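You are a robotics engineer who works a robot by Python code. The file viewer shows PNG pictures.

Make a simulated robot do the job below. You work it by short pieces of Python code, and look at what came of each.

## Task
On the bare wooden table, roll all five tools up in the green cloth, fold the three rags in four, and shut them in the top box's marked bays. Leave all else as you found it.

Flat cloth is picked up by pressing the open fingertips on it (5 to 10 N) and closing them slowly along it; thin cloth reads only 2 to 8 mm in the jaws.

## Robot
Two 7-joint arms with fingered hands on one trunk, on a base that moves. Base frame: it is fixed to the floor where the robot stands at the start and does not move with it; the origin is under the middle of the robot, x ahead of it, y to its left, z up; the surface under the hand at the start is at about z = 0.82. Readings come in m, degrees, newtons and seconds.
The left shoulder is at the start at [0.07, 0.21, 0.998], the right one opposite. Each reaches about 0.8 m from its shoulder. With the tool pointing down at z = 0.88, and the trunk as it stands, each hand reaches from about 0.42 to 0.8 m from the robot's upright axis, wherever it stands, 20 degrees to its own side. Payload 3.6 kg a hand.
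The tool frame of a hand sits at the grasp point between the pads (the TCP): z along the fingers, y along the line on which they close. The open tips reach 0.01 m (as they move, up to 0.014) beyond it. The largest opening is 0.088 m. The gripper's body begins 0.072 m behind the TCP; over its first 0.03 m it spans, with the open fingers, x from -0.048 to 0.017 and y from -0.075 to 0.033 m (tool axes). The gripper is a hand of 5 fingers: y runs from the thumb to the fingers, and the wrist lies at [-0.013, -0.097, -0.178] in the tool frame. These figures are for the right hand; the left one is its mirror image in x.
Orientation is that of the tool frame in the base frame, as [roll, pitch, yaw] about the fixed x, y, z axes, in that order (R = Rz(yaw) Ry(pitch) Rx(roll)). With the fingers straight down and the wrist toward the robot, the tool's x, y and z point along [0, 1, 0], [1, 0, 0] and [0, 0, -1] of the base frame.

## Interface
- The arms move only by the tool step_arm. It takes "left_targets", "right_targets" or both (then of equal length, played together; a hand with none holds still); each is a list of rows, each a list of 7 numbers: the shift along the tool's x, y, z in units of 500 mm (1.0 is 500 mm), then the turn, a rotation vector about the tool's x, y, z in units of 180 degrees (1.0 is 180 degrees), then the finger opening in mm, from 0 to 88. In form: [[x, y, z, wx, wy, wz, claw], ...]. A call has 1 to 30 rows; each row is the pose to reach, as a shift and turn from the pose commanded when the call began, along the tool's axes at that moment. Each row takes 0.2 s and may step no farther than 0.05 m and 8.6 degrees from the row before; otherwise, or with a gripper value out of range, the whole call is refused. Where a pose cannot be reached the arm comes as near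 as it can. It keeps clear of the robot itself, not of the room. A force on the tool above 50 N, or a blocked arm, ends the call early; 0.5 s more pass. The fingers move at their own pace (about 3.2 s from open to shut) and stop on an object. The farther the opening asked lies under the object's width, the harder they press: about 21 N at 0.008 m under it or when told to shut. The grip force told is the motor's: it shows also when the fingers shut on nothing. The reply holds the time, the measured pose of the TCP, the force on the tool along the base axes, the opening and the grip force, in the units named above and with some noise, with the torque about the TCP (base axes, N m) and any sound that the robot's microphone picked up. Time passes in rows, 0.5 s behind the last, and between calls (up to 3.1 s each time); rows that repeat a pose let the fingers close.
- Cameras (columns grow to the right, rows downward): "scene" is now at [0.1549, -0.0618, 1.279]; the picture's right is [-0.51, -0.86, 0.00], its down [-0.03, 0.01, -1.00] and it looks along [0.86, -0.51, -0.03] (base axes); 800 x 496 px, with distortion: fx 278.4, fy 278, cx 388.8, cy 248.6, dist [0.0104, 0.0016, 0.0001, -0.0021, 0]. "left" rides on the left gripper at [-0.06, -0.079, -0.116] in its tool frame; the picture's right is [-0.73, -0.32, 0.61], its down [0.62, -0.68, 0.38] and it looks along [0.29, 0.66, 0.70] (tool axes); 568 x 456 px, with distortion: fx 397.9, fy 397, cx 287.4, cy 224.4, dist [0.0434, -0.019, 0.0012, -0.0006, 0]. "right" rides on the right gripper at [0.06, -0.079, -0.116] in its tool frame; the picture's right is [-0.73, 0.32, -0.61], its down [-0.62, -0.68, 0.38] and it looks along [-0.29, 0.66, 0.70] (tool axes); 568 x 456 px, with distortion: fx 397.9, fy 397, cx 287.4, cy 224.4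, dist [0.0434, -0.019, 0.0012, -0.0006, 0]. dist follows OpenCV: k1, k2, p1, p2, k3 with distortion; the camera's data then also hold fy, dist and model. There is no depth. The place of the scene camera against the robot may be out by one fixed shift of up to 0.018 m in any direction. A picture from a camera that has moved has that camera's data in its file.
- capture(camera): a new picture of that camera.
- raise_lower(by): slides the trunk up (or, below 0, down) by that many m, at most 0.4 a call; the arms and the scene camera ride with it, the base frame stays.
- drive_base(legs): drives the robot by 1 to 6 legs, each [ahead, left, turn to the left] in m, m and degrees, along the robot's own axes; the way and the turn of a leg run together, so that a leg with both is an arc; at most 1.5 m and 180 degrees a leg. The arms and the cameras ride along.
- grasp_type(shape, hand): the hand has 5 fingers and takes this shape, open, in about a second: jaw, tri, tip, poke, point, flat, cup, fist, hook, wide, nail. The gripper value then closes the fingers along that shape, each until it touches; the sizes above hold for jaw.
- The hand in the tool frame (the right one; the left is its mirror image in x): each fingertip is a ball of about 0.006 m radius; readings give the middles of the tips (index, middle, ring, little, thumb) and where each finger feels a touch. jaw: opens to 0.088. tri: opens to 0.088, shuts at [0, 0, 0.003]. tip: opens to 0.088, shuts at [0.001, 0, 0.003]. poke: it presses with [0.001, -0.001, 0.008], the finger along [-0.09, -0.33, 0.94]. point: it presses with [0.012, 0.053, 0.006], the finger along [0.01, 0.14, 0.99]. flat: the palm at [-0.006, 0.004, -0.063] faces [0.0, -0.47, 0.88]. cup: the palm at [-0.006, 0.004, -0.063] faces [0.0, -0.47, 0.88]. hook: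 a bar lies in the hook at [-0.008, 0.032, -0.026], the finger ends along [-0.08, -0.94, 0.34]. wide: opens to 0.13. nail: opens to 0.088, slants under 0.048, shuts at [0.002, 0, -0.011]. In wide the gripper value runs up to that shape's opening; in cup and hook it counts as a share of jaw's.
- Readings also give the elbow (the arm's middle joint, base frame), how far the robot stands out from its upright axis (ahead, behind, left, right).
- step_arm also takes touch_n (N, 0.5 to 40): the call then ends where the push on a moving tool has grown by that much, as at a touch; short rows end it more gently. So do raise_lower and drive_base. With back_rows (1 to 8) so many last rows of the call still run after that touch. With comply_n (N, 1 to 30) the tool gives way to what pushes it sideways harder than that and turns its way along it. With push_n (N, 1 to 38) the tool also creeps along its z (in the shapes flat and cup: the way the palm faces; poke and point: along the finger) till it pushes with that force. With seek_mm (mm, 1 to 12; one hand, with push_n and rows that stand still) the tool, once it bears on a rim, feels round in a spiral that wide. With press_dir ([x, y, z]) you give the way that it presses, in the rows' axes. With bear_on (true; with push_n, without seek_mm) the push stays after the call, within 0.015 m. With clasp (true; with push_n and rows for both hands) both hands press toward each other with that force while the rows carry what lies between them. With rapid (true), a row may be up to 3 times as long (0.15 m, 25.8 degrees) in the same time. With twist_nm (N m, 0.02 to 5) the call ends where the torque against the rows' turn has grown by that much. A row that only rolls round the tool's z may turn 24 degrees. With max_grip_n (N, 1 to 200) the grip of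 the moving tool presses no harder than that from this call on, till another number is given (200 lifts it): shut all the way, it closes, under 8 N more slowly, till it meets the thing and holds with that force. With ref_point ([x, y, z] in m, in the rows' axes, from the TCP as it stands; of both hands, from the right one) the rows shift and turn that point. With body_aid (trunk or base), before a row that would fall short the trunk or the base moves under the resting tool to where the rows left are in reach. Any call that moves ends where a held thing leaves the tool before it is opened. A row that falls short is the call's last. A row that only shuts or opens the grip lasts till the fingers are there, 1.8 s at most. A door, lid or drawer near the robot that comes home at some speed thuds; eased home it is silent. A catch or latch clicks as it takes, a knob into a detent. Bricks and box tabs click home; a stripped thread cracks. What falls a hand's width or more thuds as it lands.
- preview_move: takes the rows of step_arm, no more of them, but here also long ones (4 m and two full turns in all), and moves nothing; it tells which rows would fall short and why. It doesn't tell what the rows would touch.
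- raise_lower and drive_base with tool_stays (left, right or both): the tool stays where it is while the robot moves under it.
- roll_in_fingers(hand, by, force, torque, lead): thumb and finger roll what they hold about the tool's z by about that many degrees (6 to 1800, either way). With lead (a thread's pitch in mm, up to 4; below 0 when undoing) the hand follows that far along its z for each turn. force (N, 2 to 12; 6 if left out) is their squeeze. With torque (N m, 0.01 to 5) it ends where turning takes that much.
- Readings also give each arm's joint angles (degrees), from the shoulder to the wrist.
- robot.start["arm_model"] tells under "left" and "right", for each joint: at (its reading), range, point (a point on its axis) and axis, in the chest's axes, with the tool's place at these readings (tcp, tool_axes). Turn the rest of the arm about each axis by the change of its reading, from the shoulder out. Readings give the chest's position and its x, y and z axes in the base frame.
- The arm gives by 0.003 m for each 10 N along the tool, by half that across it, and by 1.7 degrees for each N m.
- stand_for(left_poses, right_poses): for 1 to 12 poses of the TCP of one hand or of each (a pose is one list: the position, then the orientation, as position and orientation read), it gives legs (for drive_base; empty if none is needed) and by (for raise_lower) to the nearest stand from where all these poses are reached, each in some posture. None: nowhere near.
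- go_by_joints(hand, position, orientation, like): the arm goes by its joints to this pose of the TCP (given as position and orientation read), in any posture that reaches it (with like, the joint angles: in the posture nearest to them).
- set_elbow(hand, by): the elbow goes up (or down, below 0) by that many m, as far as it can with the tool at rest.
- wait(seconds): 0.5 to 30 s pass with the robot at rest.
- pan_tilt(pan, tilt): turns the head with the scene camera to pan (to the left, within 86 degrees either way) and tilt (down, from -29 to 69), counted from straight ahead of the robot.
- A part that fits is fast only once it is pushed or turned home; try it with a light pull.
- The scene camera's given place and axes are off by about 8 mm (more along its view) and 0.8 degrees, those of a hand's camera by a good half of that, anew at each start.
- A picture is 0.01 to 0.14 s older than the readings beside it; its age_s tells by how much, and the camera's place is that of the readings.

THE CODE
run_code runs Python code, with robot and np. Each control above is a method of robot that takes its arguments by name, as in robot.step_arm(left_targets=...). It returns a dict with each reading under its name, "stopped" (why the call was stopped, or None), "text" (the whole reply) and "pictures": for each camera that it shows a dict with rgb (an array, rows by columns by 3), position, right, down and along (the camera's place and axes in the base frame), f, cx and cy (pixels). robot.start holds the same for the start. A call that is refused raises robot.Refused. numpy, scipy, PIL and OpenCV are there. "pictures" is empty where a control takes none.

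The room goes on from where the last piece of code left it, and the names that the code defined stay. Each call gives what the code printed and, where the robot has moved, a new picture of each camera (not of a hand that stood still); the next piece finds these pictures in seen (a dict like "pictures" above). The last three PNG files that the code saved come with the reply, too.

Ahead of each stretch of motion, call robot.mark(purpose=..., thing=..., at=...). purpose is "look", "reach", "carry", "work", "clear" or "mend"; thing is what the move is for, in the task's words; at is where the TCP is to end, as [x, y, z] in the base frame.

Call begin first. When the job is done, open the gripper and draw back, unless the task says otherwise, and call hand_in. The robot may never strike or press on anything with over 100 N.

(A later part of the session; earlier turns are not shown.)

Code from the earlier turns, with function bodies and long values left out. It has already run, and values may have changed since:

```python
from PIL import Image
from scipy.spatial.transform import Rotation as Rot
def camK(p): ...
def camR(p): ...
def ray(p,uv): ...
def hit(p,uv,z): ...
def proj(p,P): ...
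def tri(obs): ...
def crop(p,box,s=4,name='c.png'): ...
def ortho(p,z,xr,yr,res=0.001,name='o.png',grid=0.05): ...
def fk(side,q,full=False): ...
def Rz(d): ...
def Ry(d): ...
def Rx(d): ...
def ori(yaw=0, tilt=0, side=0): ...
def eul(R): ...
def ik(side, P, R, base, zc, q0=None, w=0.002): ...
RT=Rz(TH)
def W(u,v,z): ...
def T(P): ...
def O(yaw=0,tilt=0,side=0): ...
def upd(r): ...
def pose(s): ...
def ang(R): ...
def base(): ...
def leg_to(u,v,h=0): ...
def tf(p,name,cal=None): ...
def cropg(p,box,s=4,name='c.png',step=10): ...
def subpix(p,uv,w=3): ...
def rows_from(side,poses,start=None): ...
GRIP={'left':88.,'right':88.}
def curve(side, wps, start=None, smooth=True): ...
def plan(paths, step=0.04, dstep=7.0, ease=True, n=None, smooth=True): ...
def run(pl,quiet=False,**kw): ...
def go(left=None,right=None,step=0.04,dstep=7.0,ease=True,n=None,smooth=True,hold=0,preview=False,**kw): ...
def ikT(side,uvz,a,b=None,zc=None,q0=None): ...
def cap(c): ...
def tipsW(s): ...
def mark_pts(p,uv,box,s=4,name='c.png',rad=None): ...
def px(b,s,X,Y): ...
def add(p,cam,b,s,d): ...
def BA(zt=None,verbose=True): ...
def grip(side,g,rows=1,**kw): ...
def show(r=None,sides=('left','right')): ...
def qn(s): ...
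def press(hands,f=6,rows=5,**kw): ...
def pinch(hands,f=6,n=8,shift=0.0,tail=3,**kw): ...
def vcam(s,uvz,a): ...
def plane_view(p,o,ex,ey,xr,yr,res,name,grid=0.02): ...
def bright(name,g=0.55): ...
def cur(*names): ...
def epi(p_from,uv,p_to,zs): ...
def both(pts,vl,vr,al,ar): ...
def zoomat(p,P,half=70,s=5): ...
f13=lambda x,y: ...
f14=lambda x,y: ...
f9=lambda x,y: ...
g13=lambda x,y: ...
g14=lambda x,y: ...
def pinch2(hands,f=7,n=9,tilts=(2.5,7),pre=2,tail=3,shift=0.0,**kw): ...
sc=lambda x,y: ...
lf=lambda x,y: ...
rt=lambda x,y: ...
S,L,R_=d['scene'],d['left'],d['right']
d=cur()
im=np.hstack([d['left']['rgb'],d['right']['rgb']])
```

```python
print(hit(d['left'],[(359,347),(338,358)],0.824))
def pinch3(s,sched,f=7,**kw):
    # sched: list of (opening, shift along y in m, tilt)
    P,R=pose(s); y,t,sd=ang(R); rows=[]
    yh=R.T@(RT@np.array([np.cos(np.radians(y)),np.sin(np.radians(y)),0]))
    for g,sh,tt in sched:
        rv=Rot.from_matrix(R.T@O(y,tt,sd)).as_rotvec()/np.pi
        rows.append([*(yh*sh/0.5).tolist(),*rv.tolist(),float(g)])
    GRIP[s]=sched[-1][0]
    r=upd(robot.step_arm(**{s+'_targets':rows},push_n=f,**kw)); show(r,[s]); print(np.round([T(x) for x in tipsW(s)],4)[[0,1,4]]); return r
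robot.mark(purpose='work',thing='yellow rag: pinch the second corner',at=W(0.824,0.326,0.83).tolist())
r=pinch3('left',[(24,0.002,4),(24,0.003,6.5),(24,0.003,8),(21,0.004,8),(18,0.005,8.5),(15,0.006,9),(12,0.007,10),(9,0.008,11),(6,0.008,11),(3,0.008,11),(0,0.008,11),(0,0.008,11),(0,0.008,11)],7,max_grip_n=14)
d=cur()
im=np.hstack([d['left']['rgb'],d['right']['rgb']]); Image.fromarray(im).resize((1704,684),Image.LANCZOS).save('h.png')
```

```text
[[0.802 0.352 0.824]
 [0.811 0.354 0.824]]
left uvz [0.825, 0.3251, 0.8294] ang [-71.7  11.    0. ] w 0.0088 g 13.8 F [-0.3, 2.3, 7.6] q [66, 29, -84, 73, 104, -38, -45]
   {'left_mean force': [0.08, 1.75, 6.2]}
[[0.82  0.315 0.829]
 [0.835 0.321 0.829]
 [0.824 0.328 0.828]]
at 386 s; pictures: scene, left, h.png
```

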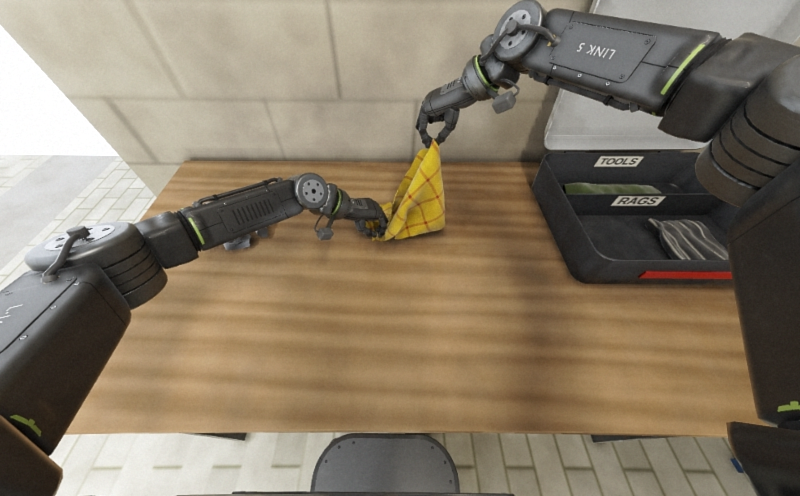

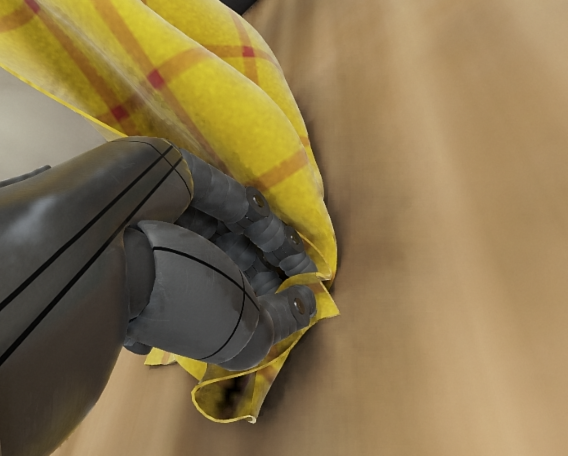

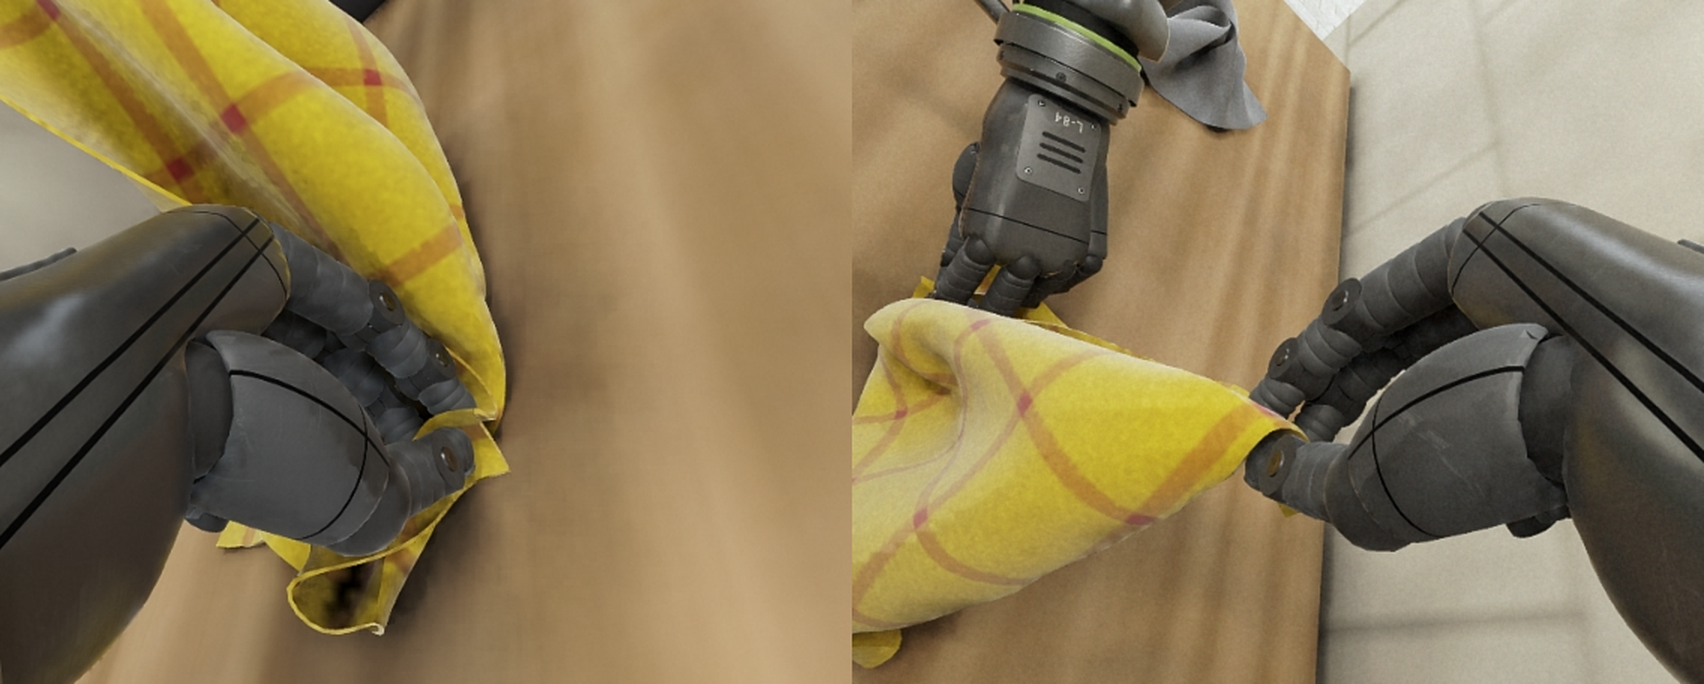

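```python
Lw=[((0.826,0.335,0.865),(-72,10,0),0),((0.832,0.378,0.935),(-73,8,2),0),((0.845,0.41,1.04),(-74,6,5),0),((0.85,0.42,1.15),(-74,6,10),0)]
Rw=[((0.883,0.204,1.04),(74,3,-5),0),((0.877,0.20,1.055),(74,3,-5),0),((0.865,0.197,1.095),(74,4,-6),0),((0.85,0.196,1.15),(74,6,-10),0)]
r=go(left=Lw,right=Rw,step=0.028,preview=True)
if 'every row is in reach' in r['text']:
    robot.mark(purpose='work',thing='yellow rag: hang it open by two corners',at=W(0.85,0.42,1.15).tolist())
    r=go(left=Lw,right=Rw,step=0.028)
    d=cur()
    im=np.hstack([d['left']['rgb'],d['right']['rgb']]); Image.fromarray(im).resize((1704,684),Image.LANCZOS).save('h.png')
    crop(d['scene'],(260,50,520,270),4,'c.png')
```

```text
14 rows; every row is in reach
left fingertips at the last pose, as now bent (base frame): [[0.806, 0.482, 1.144], [0.819, 0.488, 1.148], [0.817, 0.504, 1.204], [0.824, 0.51, 1.21], [0.808, 0.495, 1.146]]
right fingertips at the last pose, as now bent (base frame): [[0.826, 0.28, 1.146], [0.839, 0.276, 1.149], [0.84, 0.258, 1.207], [0.849, 0.255, 1.212], [0.829, 0.266, 1.148]]
left uvz [0.8498, 0.4202, 1.1468] ang [-74.2   5.9  10.2] w 0.0087 g 14.3 F [-0.2, 0.4, 0.2] q [98, 38, -75, 76, 109, -70, -38]
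right uvz [0.8516, 0.1961, 1.1498] ang [74.1  5.9 -9.8] w 0.0048 g 6.8 F [-0.1, 0.2, -1.8] q [116, 35, -104, 74, -49, 58, 135]
at 391 s; pictures: scene, right, left, h.png, c.png
```

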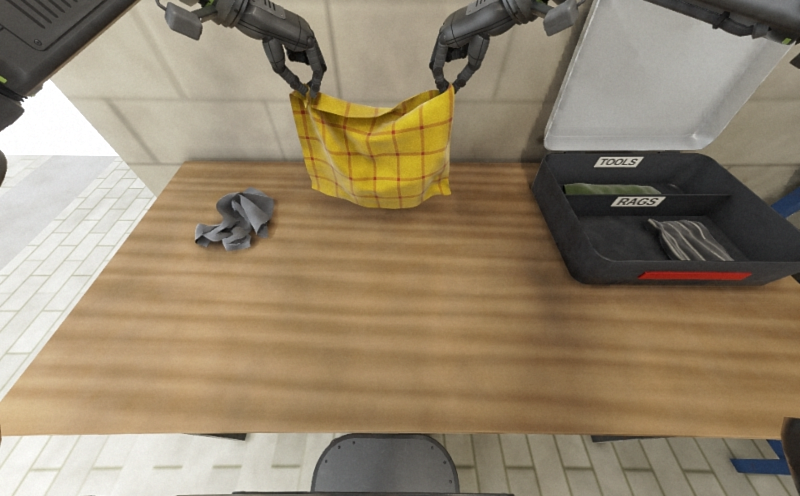

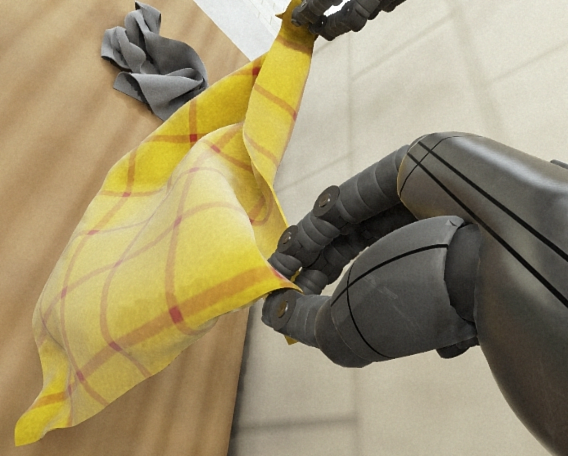

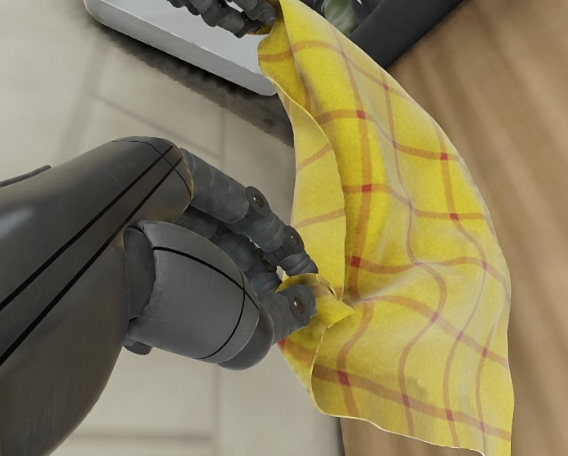

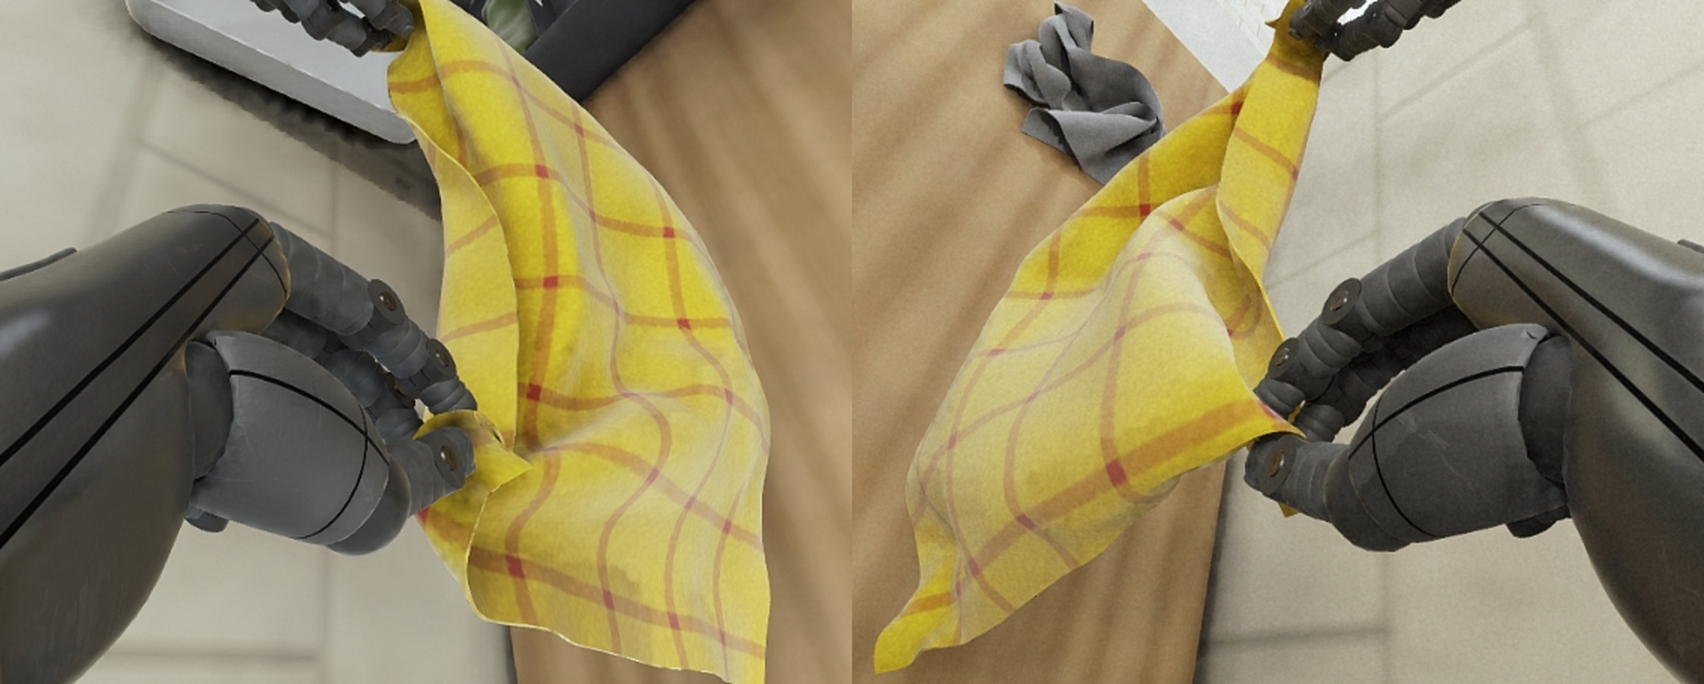

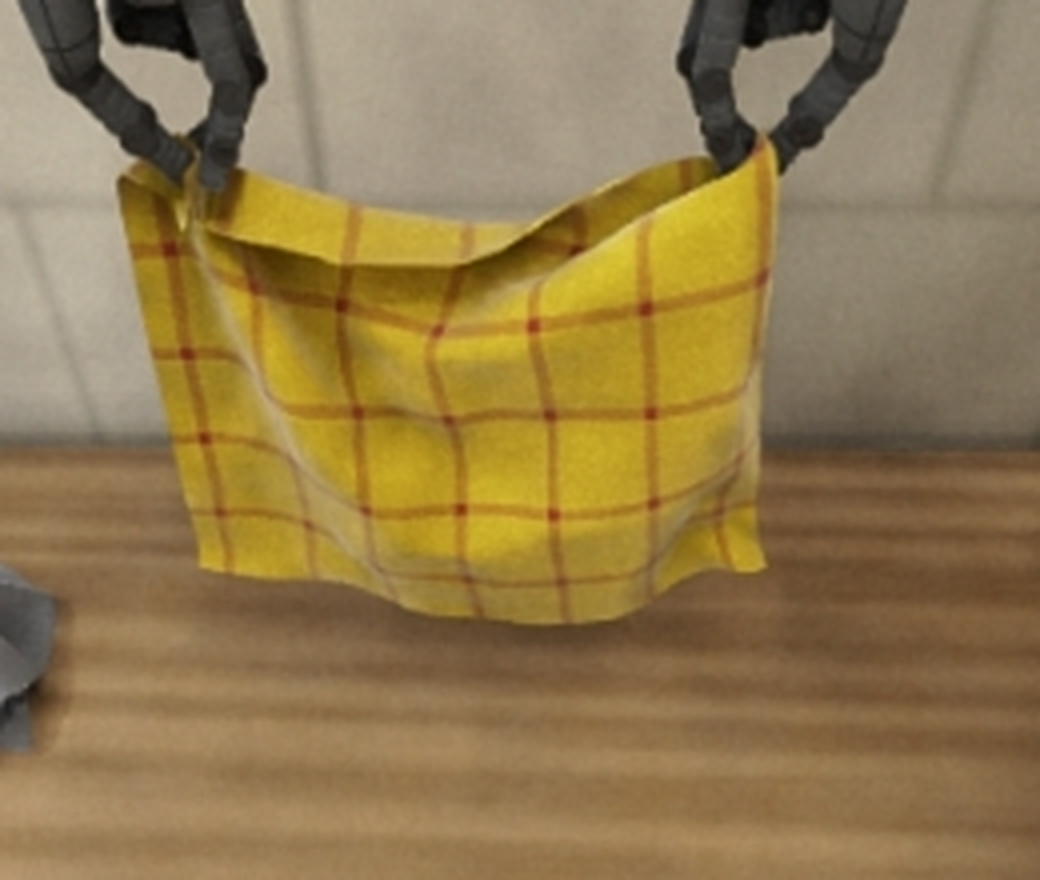

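```python
sc=lambda x,y:(260+x/4-.5,50+y/4-.5)
S,L,R_=d['scene'],d['left'],d['right']
print('BR',tri([(S,sc(767,568)),(R_,rt(876,672))]))
pts={'r2c1':((170,248),(515,567),None),'r3c1':((186,353),(608,600),None),'r4c1':((204,438),(673,621),None),'r5c1':((219,513),(722,637),None),
'r2c3':((342,305),(536,393),None),'r2c4':((437,330),(551,282),None),'r2c5':((533,326),(543,172),(1120,330)),'r2c6':((646,309),None,(1120,330)),'r4c4':((461,510),(685,323),None),'r4c5':((554,515),(669,233),None)}
for k,(a,b,c) in pts.items():
    if b: print(k,tri([(S,sc(*a)),(L,lf(*b))]))
plane_view(S,(0.85,0,0),(0,-1,0),(0,0,1),(-0.50,-0.12),(0.82,1.18),0.0004,'p.png')
```

```text
BR (array([0.854, 0.155, 0.934]), [[1.7, 0.9], [6.7, -6.4]])
r2c1 (array([0.864, 0.441, 1.107]), [[0.8, -1.3], [5.3, 3.5]])
r3c1 (array([0.869, 0.446, 1.057]), [[1.4, -1.5], [7.1, 5.5]])
r4c1 (array([0.875, 0.449, 1.007]), [[1.8, -1.6], [7.8, 6.3]])
r5c1 (array([0.882, 0.452, 0.956]), [[2.2, -1.8], [9.3, 7.7]])
r2c3 (array([0.867, 0.373, 1.079]), [[0.1, -0.2], [0.7, 0.4]])
r2c4 (array([0.85 , 0.33 , 1.077]), [[0.2, -0.4], [1.1, 0.5]])
r2c5 (array([0.833, 0.288, 1.089]), [[0.3, -0.7], [1.7, 0.7]])
r4c4 (array([0.837, 0.322, 0.99 ]), [[0.4, -0.5], [1.8, 0.9]])
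r4c5 (array([0.825, 0.276, 0.997]), [[0.6, -0.8], [2.3, 1.0]])
at 391 s; pictures: p.png
```

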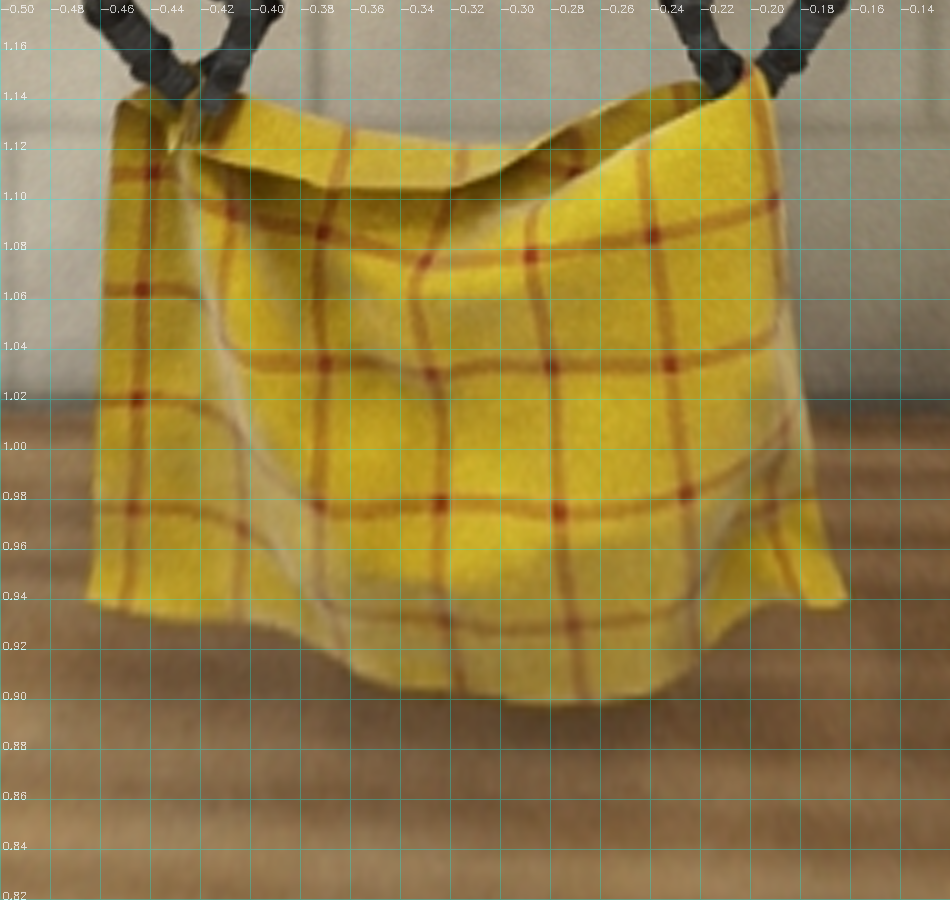

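```python
uz=[(0.852,1.08),(0.825,1.035),(0.765,0.99),(0.705,0.955),(0.675,0.94)]
sd=[8,6,3,1,0]
Lw=[((u,0.432,z),(-76,5,s),0) for (u,z),s in zip(uz,sd)]
Rw=[((u,0.184,z),(76,5,-s),0) for (u,z),s in zip(uz,sd)]
r=go(left=Lw,right=Rw,step=0.022,preview=True)
if 'every row is in reach' in r['text']:
    robot.mark(purpose='work',thing='yellow rag: lay its lower half flat',at=W(0.675,0.432,0.94).tolist())
    r=go(left=Lw,right=Rw,step=0.022)
    d=cur()
    im=np.hstack([d['left']['rgb'],d['right']['rgb']]); Image.fromarray(im).resize((1704,684),Image.LANCZOS).save('h.png')
    ortho(d['scene'],0.823,(0.62,0.94),(0.08,0.54),0.0004,'o1.png',grid=0.02)
```

```text
15 rows; every row is in reach
left fingertips at the last pose, as now bent (base frame): [[0.63, 0.478, 0.939], [0.644, 0.485, 0.94], [0.652, 0.503, 0.995], [0.66, 0.508, 0.998], [0.632, 0.491, 0.94]]
right fingertips at the last pose, as now bent (base frame): [[0.651, 0.253, 0.937], [0.664, 0.25, 0.937], [0.675, 0.231, 0.994], [0.685, 0.228, 0.998], [0.654, 0.239, 0.938]]
left uvz [0.6748, 0.4303, 0.9404] ang [-75.9   5.3   0. ] w 0.0087 g 14.4 F [0.4, -0.1, -0.6] q [78, 63, -86, 120, 98, -47, -26]
right uvz [0.6743, 0.1844, 0.9391] ang [76.   5.2  0. ] w 0.0039 g 6.2 F [0.6, 0.4, -0.5] q [109, 56, -124, 120, -69, 30, 150]
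at 396 s; pictures: scene, right, left, h.png, o1.png
```

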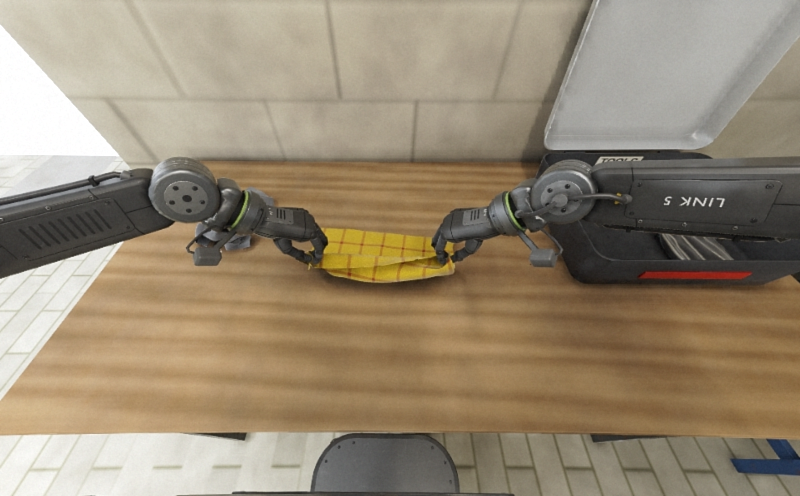

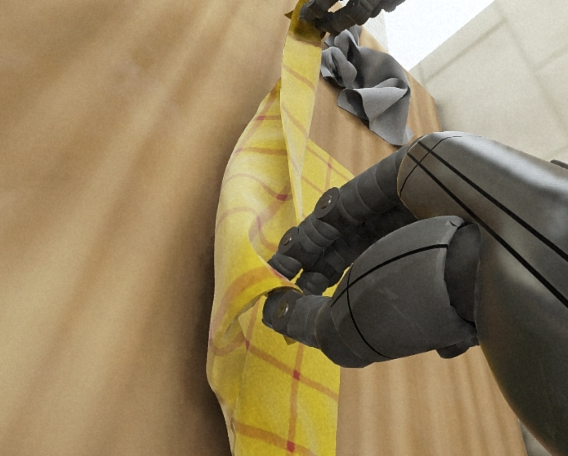

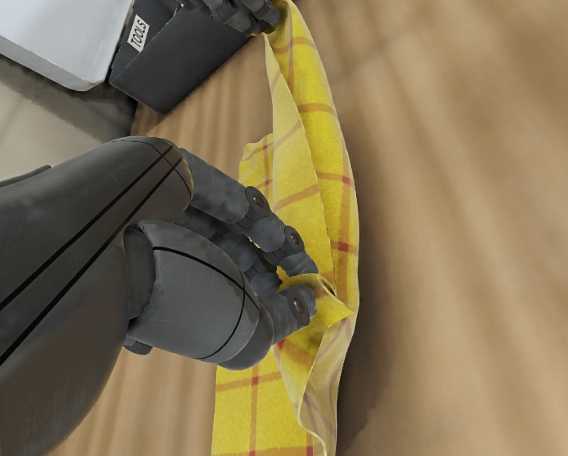

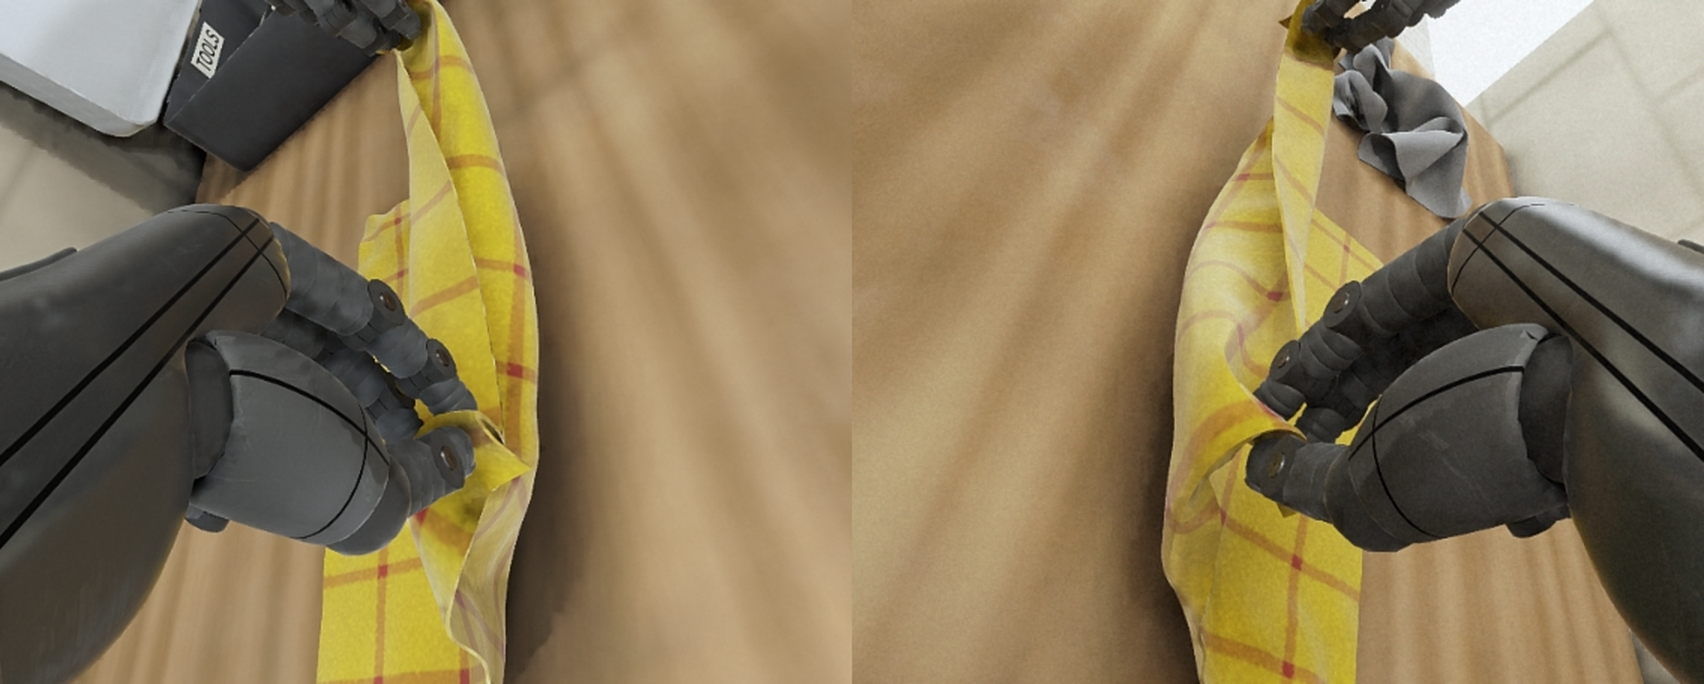

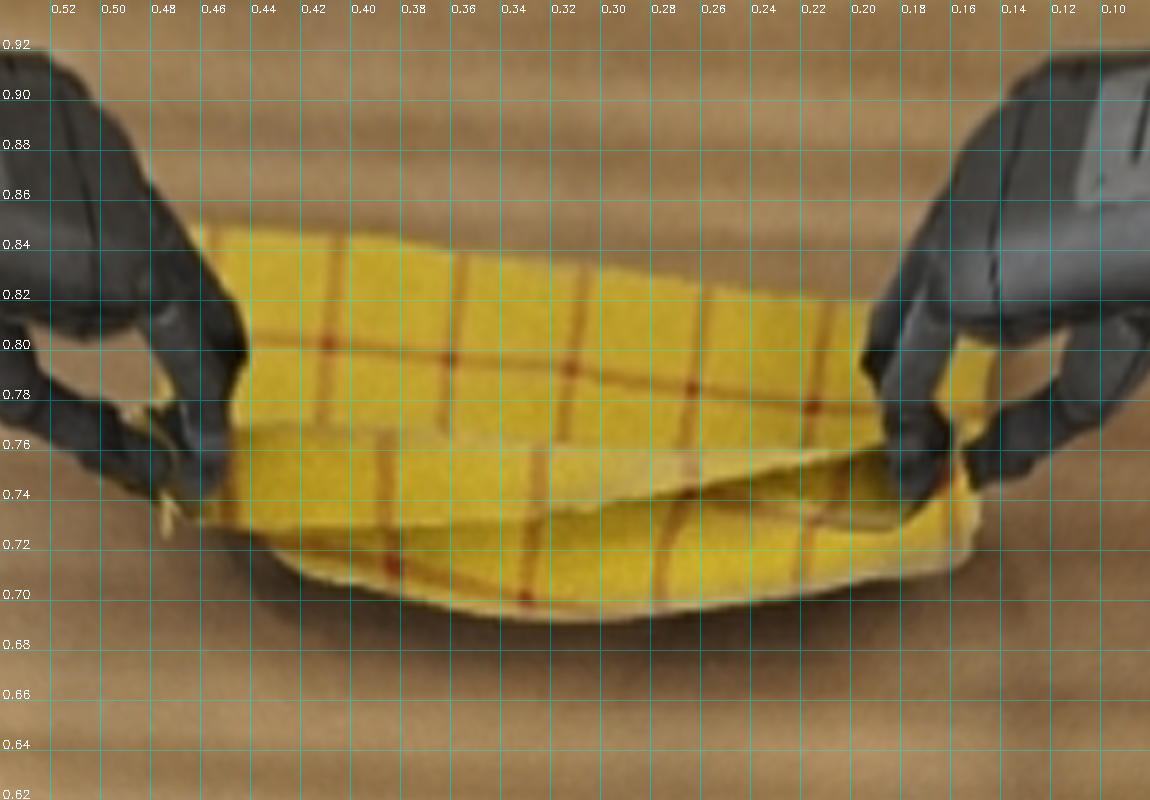

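```python
Lw=[((0.72,0.433,0.93),(-79,5,-2),0),((0.772,0.435,0.902),(-83,5,-8),0),((0.803,0.436,0.870),(-86,5,-13),0),((0.816,0.436,0.848),(-87,5,-15),0)]
Rw=[((0.71,0.185,0.927),(75,5,0),0),((0.76,0.186,0.898),(74,4,0),0),((0.794,0.186,0.865),(73,4,0),0),((0.806,0.186,0.843),(72,4,0),0)]
r=go(left=Lw,right=Rw,step=0.02,preview=True)
if 'every row is in reach' in r['text']:
    robot.mark(purpose='work',thing='yellow rag: first fold',at=W(0.816,0.436,0.848).tolist())
    r=go(left=Lw,right=Rw,step=0.02)
    d=cur()
    im=np.hstack([d['left']['rgb'],d['right']['rgb']]); Image.fromarray(im).resize((1704,684),Image.LANCZOS).save('h.png')
    ortho(d['scene'],0.826,(0.62,0.94),(0.08,0.54),0.0004,'o1.png',grid=0.02)
```

```text
10 rows; every row is in reach
left fingertips at the last pose, as now bent (base frame): [[0.768, 0.497, 0.848], [0.783, 0.501, 0.845], [0.807, 0.518, 0.895], [0.818, 0.522, 0.896], [0.773, 0.509, 0.847]]
right fingertips at the last pose, as now bent (base frame): [[0.782, 0.266, 0.841], [0.797, 0.261, 0.841], [0.806, 0.243, 0.898], [0.815, 0.24, 0.902], [0.786, 0.252, 0.841]]
left uvz [0.8156, 0.4363, 0.8479] ang [-87.2   5.  -15.1] w 0.0085 g 13.7 F [0.3, -0.3, -1.1] q [71, 27, -81, 47, 123, -77, -71]
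right uvz [0.8065, 0.1853, 0.8432] ang [71.9  3.9  0.2] w 0.0027 g 6.4 F [0.4, 0.6, 0.1] q [86, 38, -112, 81, -54, 34, 127]
at 399 s; pictures: scene, right, left, h.png, o1.png
```

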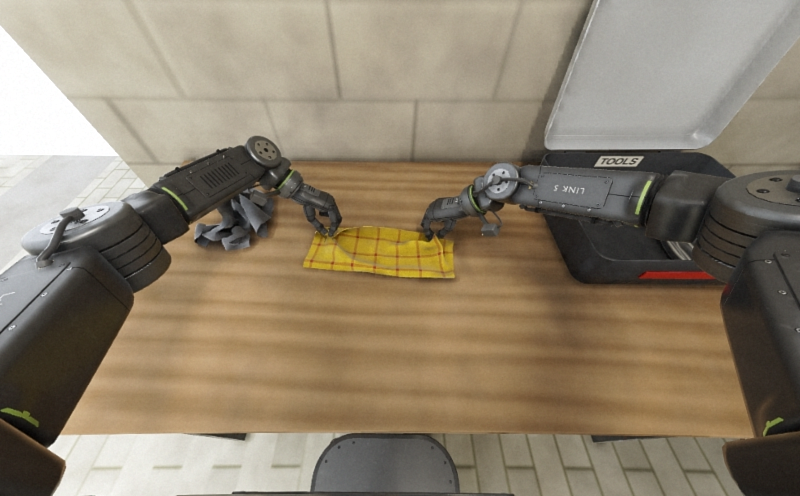

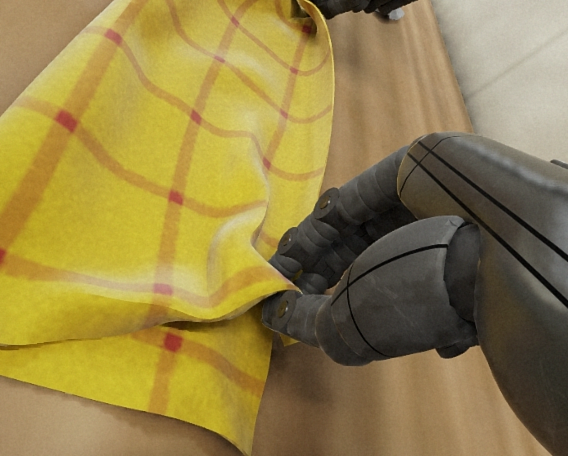

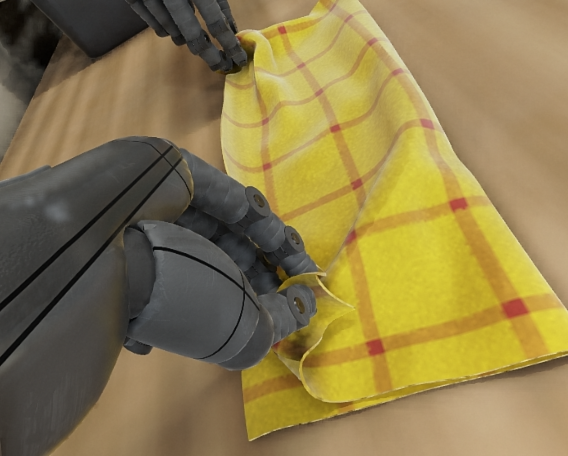

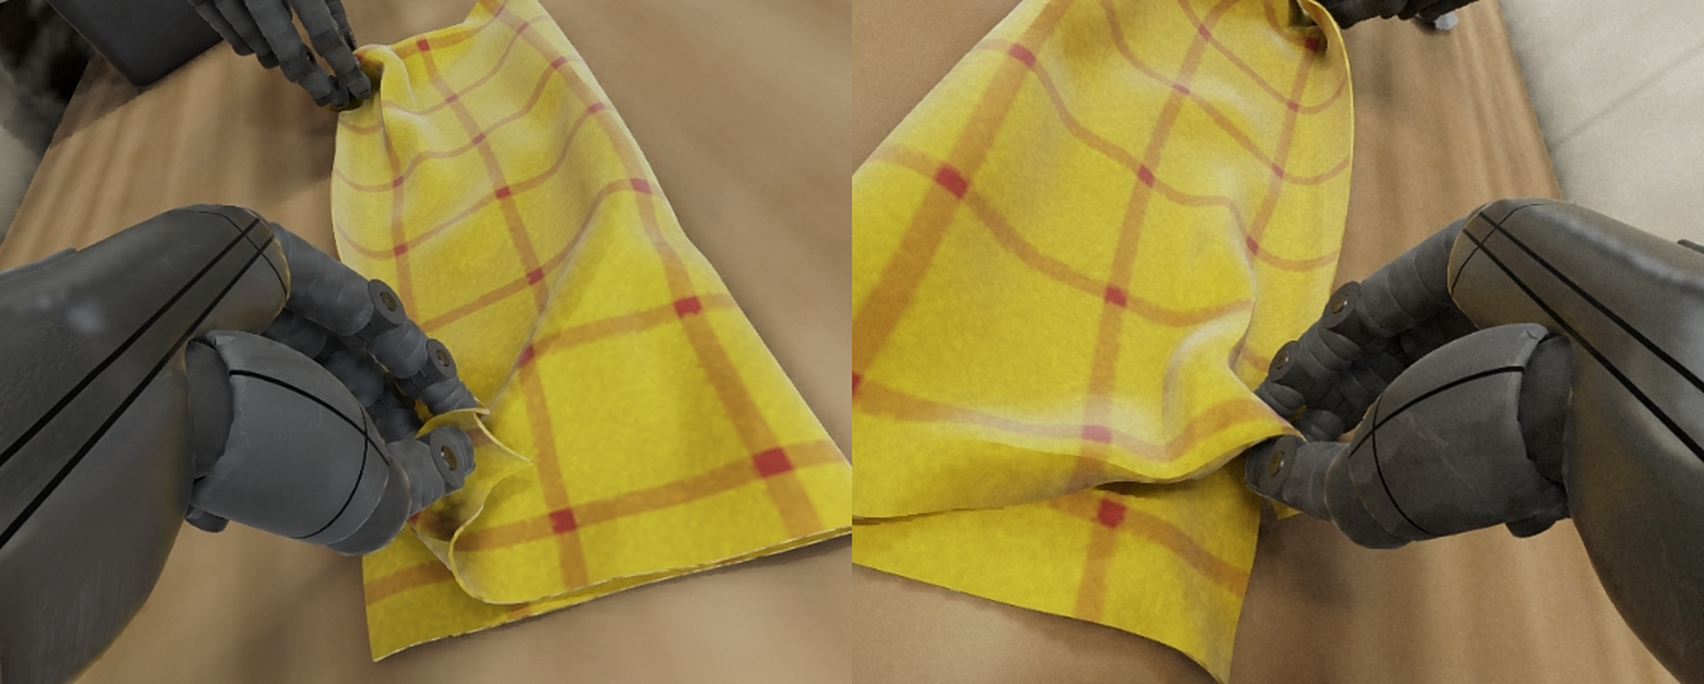

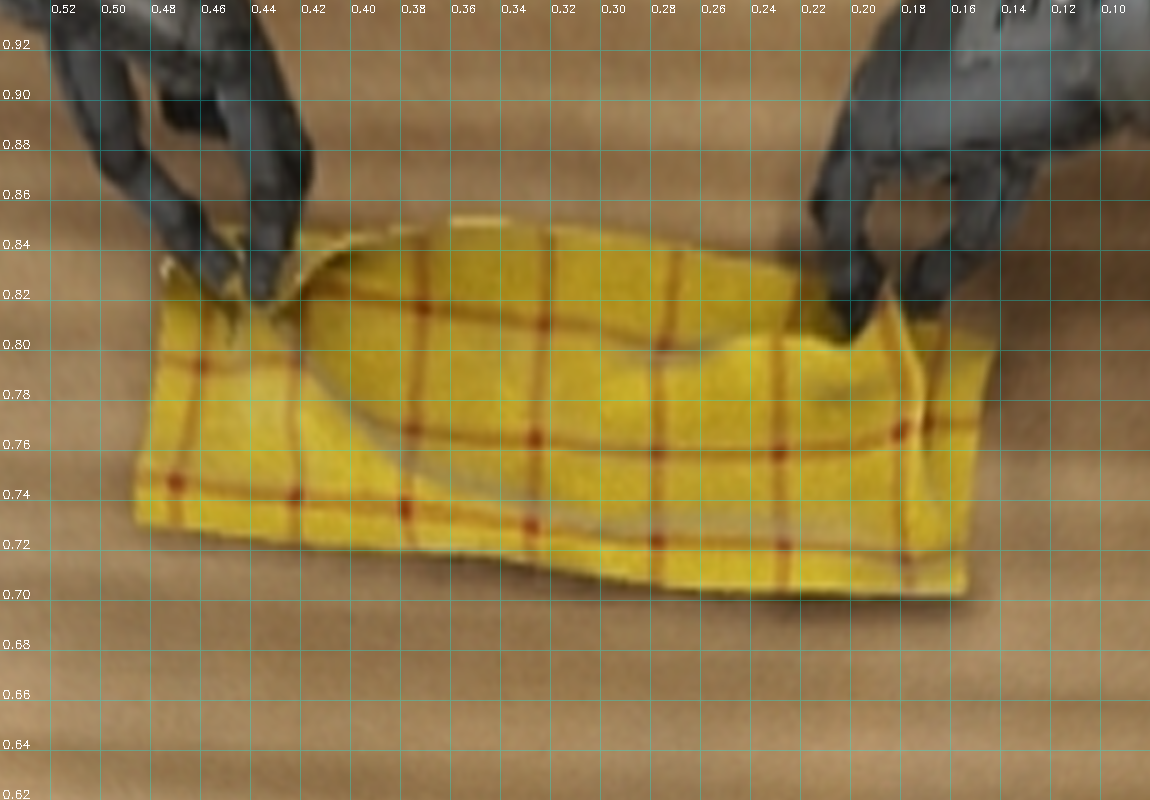

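```python
robot.mark(purpose='work',thing='yellow rag: first fold',at=W(0.813,0.424,0.845).tolist())
r=go(left=[((0.814,0.423,0.845),(-88,5,-15),0)],right=[((0.801,0.172,0.840),(74,4,0),0)],n=2)
robot.mark(purpose='clear',thing='yellow rag',at=W(0.80,0.43,0.92).tolist())
r=go(left=[((0.816,0.436,0.847),None,32)],right=[((0.801,0.159,0.842),None,32)],n=6,ease=False)
r=go(left=[((0.828,0.444,0.875),(-86,4,-10),38),((0.80,0.43,0.925),(-76,3,0),42)],right=[((0.803,0.152,0.872),(75,4,0),38),((0.805,0.18,0.925),(78,3,0),42)],step=0.03)
d=cur()
im=np.hstack([d['left']['rgb'],d['right']['rgb']]); Image.fromarray(im).resize((1704,684),Image.LANCZOS).save('h.png')
ortho(d['scene'],0.826,(0.62,0.94),(0.08,0.54),0.0004,'o1.png',grid=0.02)
ortho(d['right'],0.826,(0.62,0.94),(0.08,0.54),0.0004,'o2.png',grid=0.02)
```

```text
left uvz [0.8145, 0.4233, 0.8443] ang [-87.9   4.9 -15.1] w 0.0085 g 13.9 F [0.0, -0.6, -0.9] q [71, 26, -81, 47, 122, -76, -71]
right uvz [0.8013, 0.1717, 0.8404] ang [73.9  4.  -0.2] w 0.0024 g 6.0 F [0.5, 1.0, -0.6] q [85, 41, -110, 81, -53, 36, 122]
left uvz [0.816, 0.4361, 0.8469] ang [-87.9   4.9 -15.1] w 0.0292 g 0.2 F [0.6, -0.5, -1.0] q [71, 26, -81, 46, 122, -78, -72]
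right uvz [0.801, 0.1591, 0.8415] ang [73.9  4.  -0.2] w 0.0315 g 0.0 F [0.1, 1.1, -0.5] q [84, 42, -110, 81, -53, 37, 121]
left uvz [0.7991, 0.4296, 0.9253] ang [-75.9   3.    0.1] w 0.0398 g 0.0 F [0.5, 0.5, -0.6] q [79, 46, -85, 88, 108, -54, -43]
right uvz [0.8042, 0.1802, 0.9252] ang [78.2  3.   0.2] w 0.0408 g 0.1 F [0.1, 0.0, -0.5] q [94, 41, -108, 84, -52, 46, 126]
at 404 s; pictures: scene, right, left, h.png, o1.png, o2.png
```

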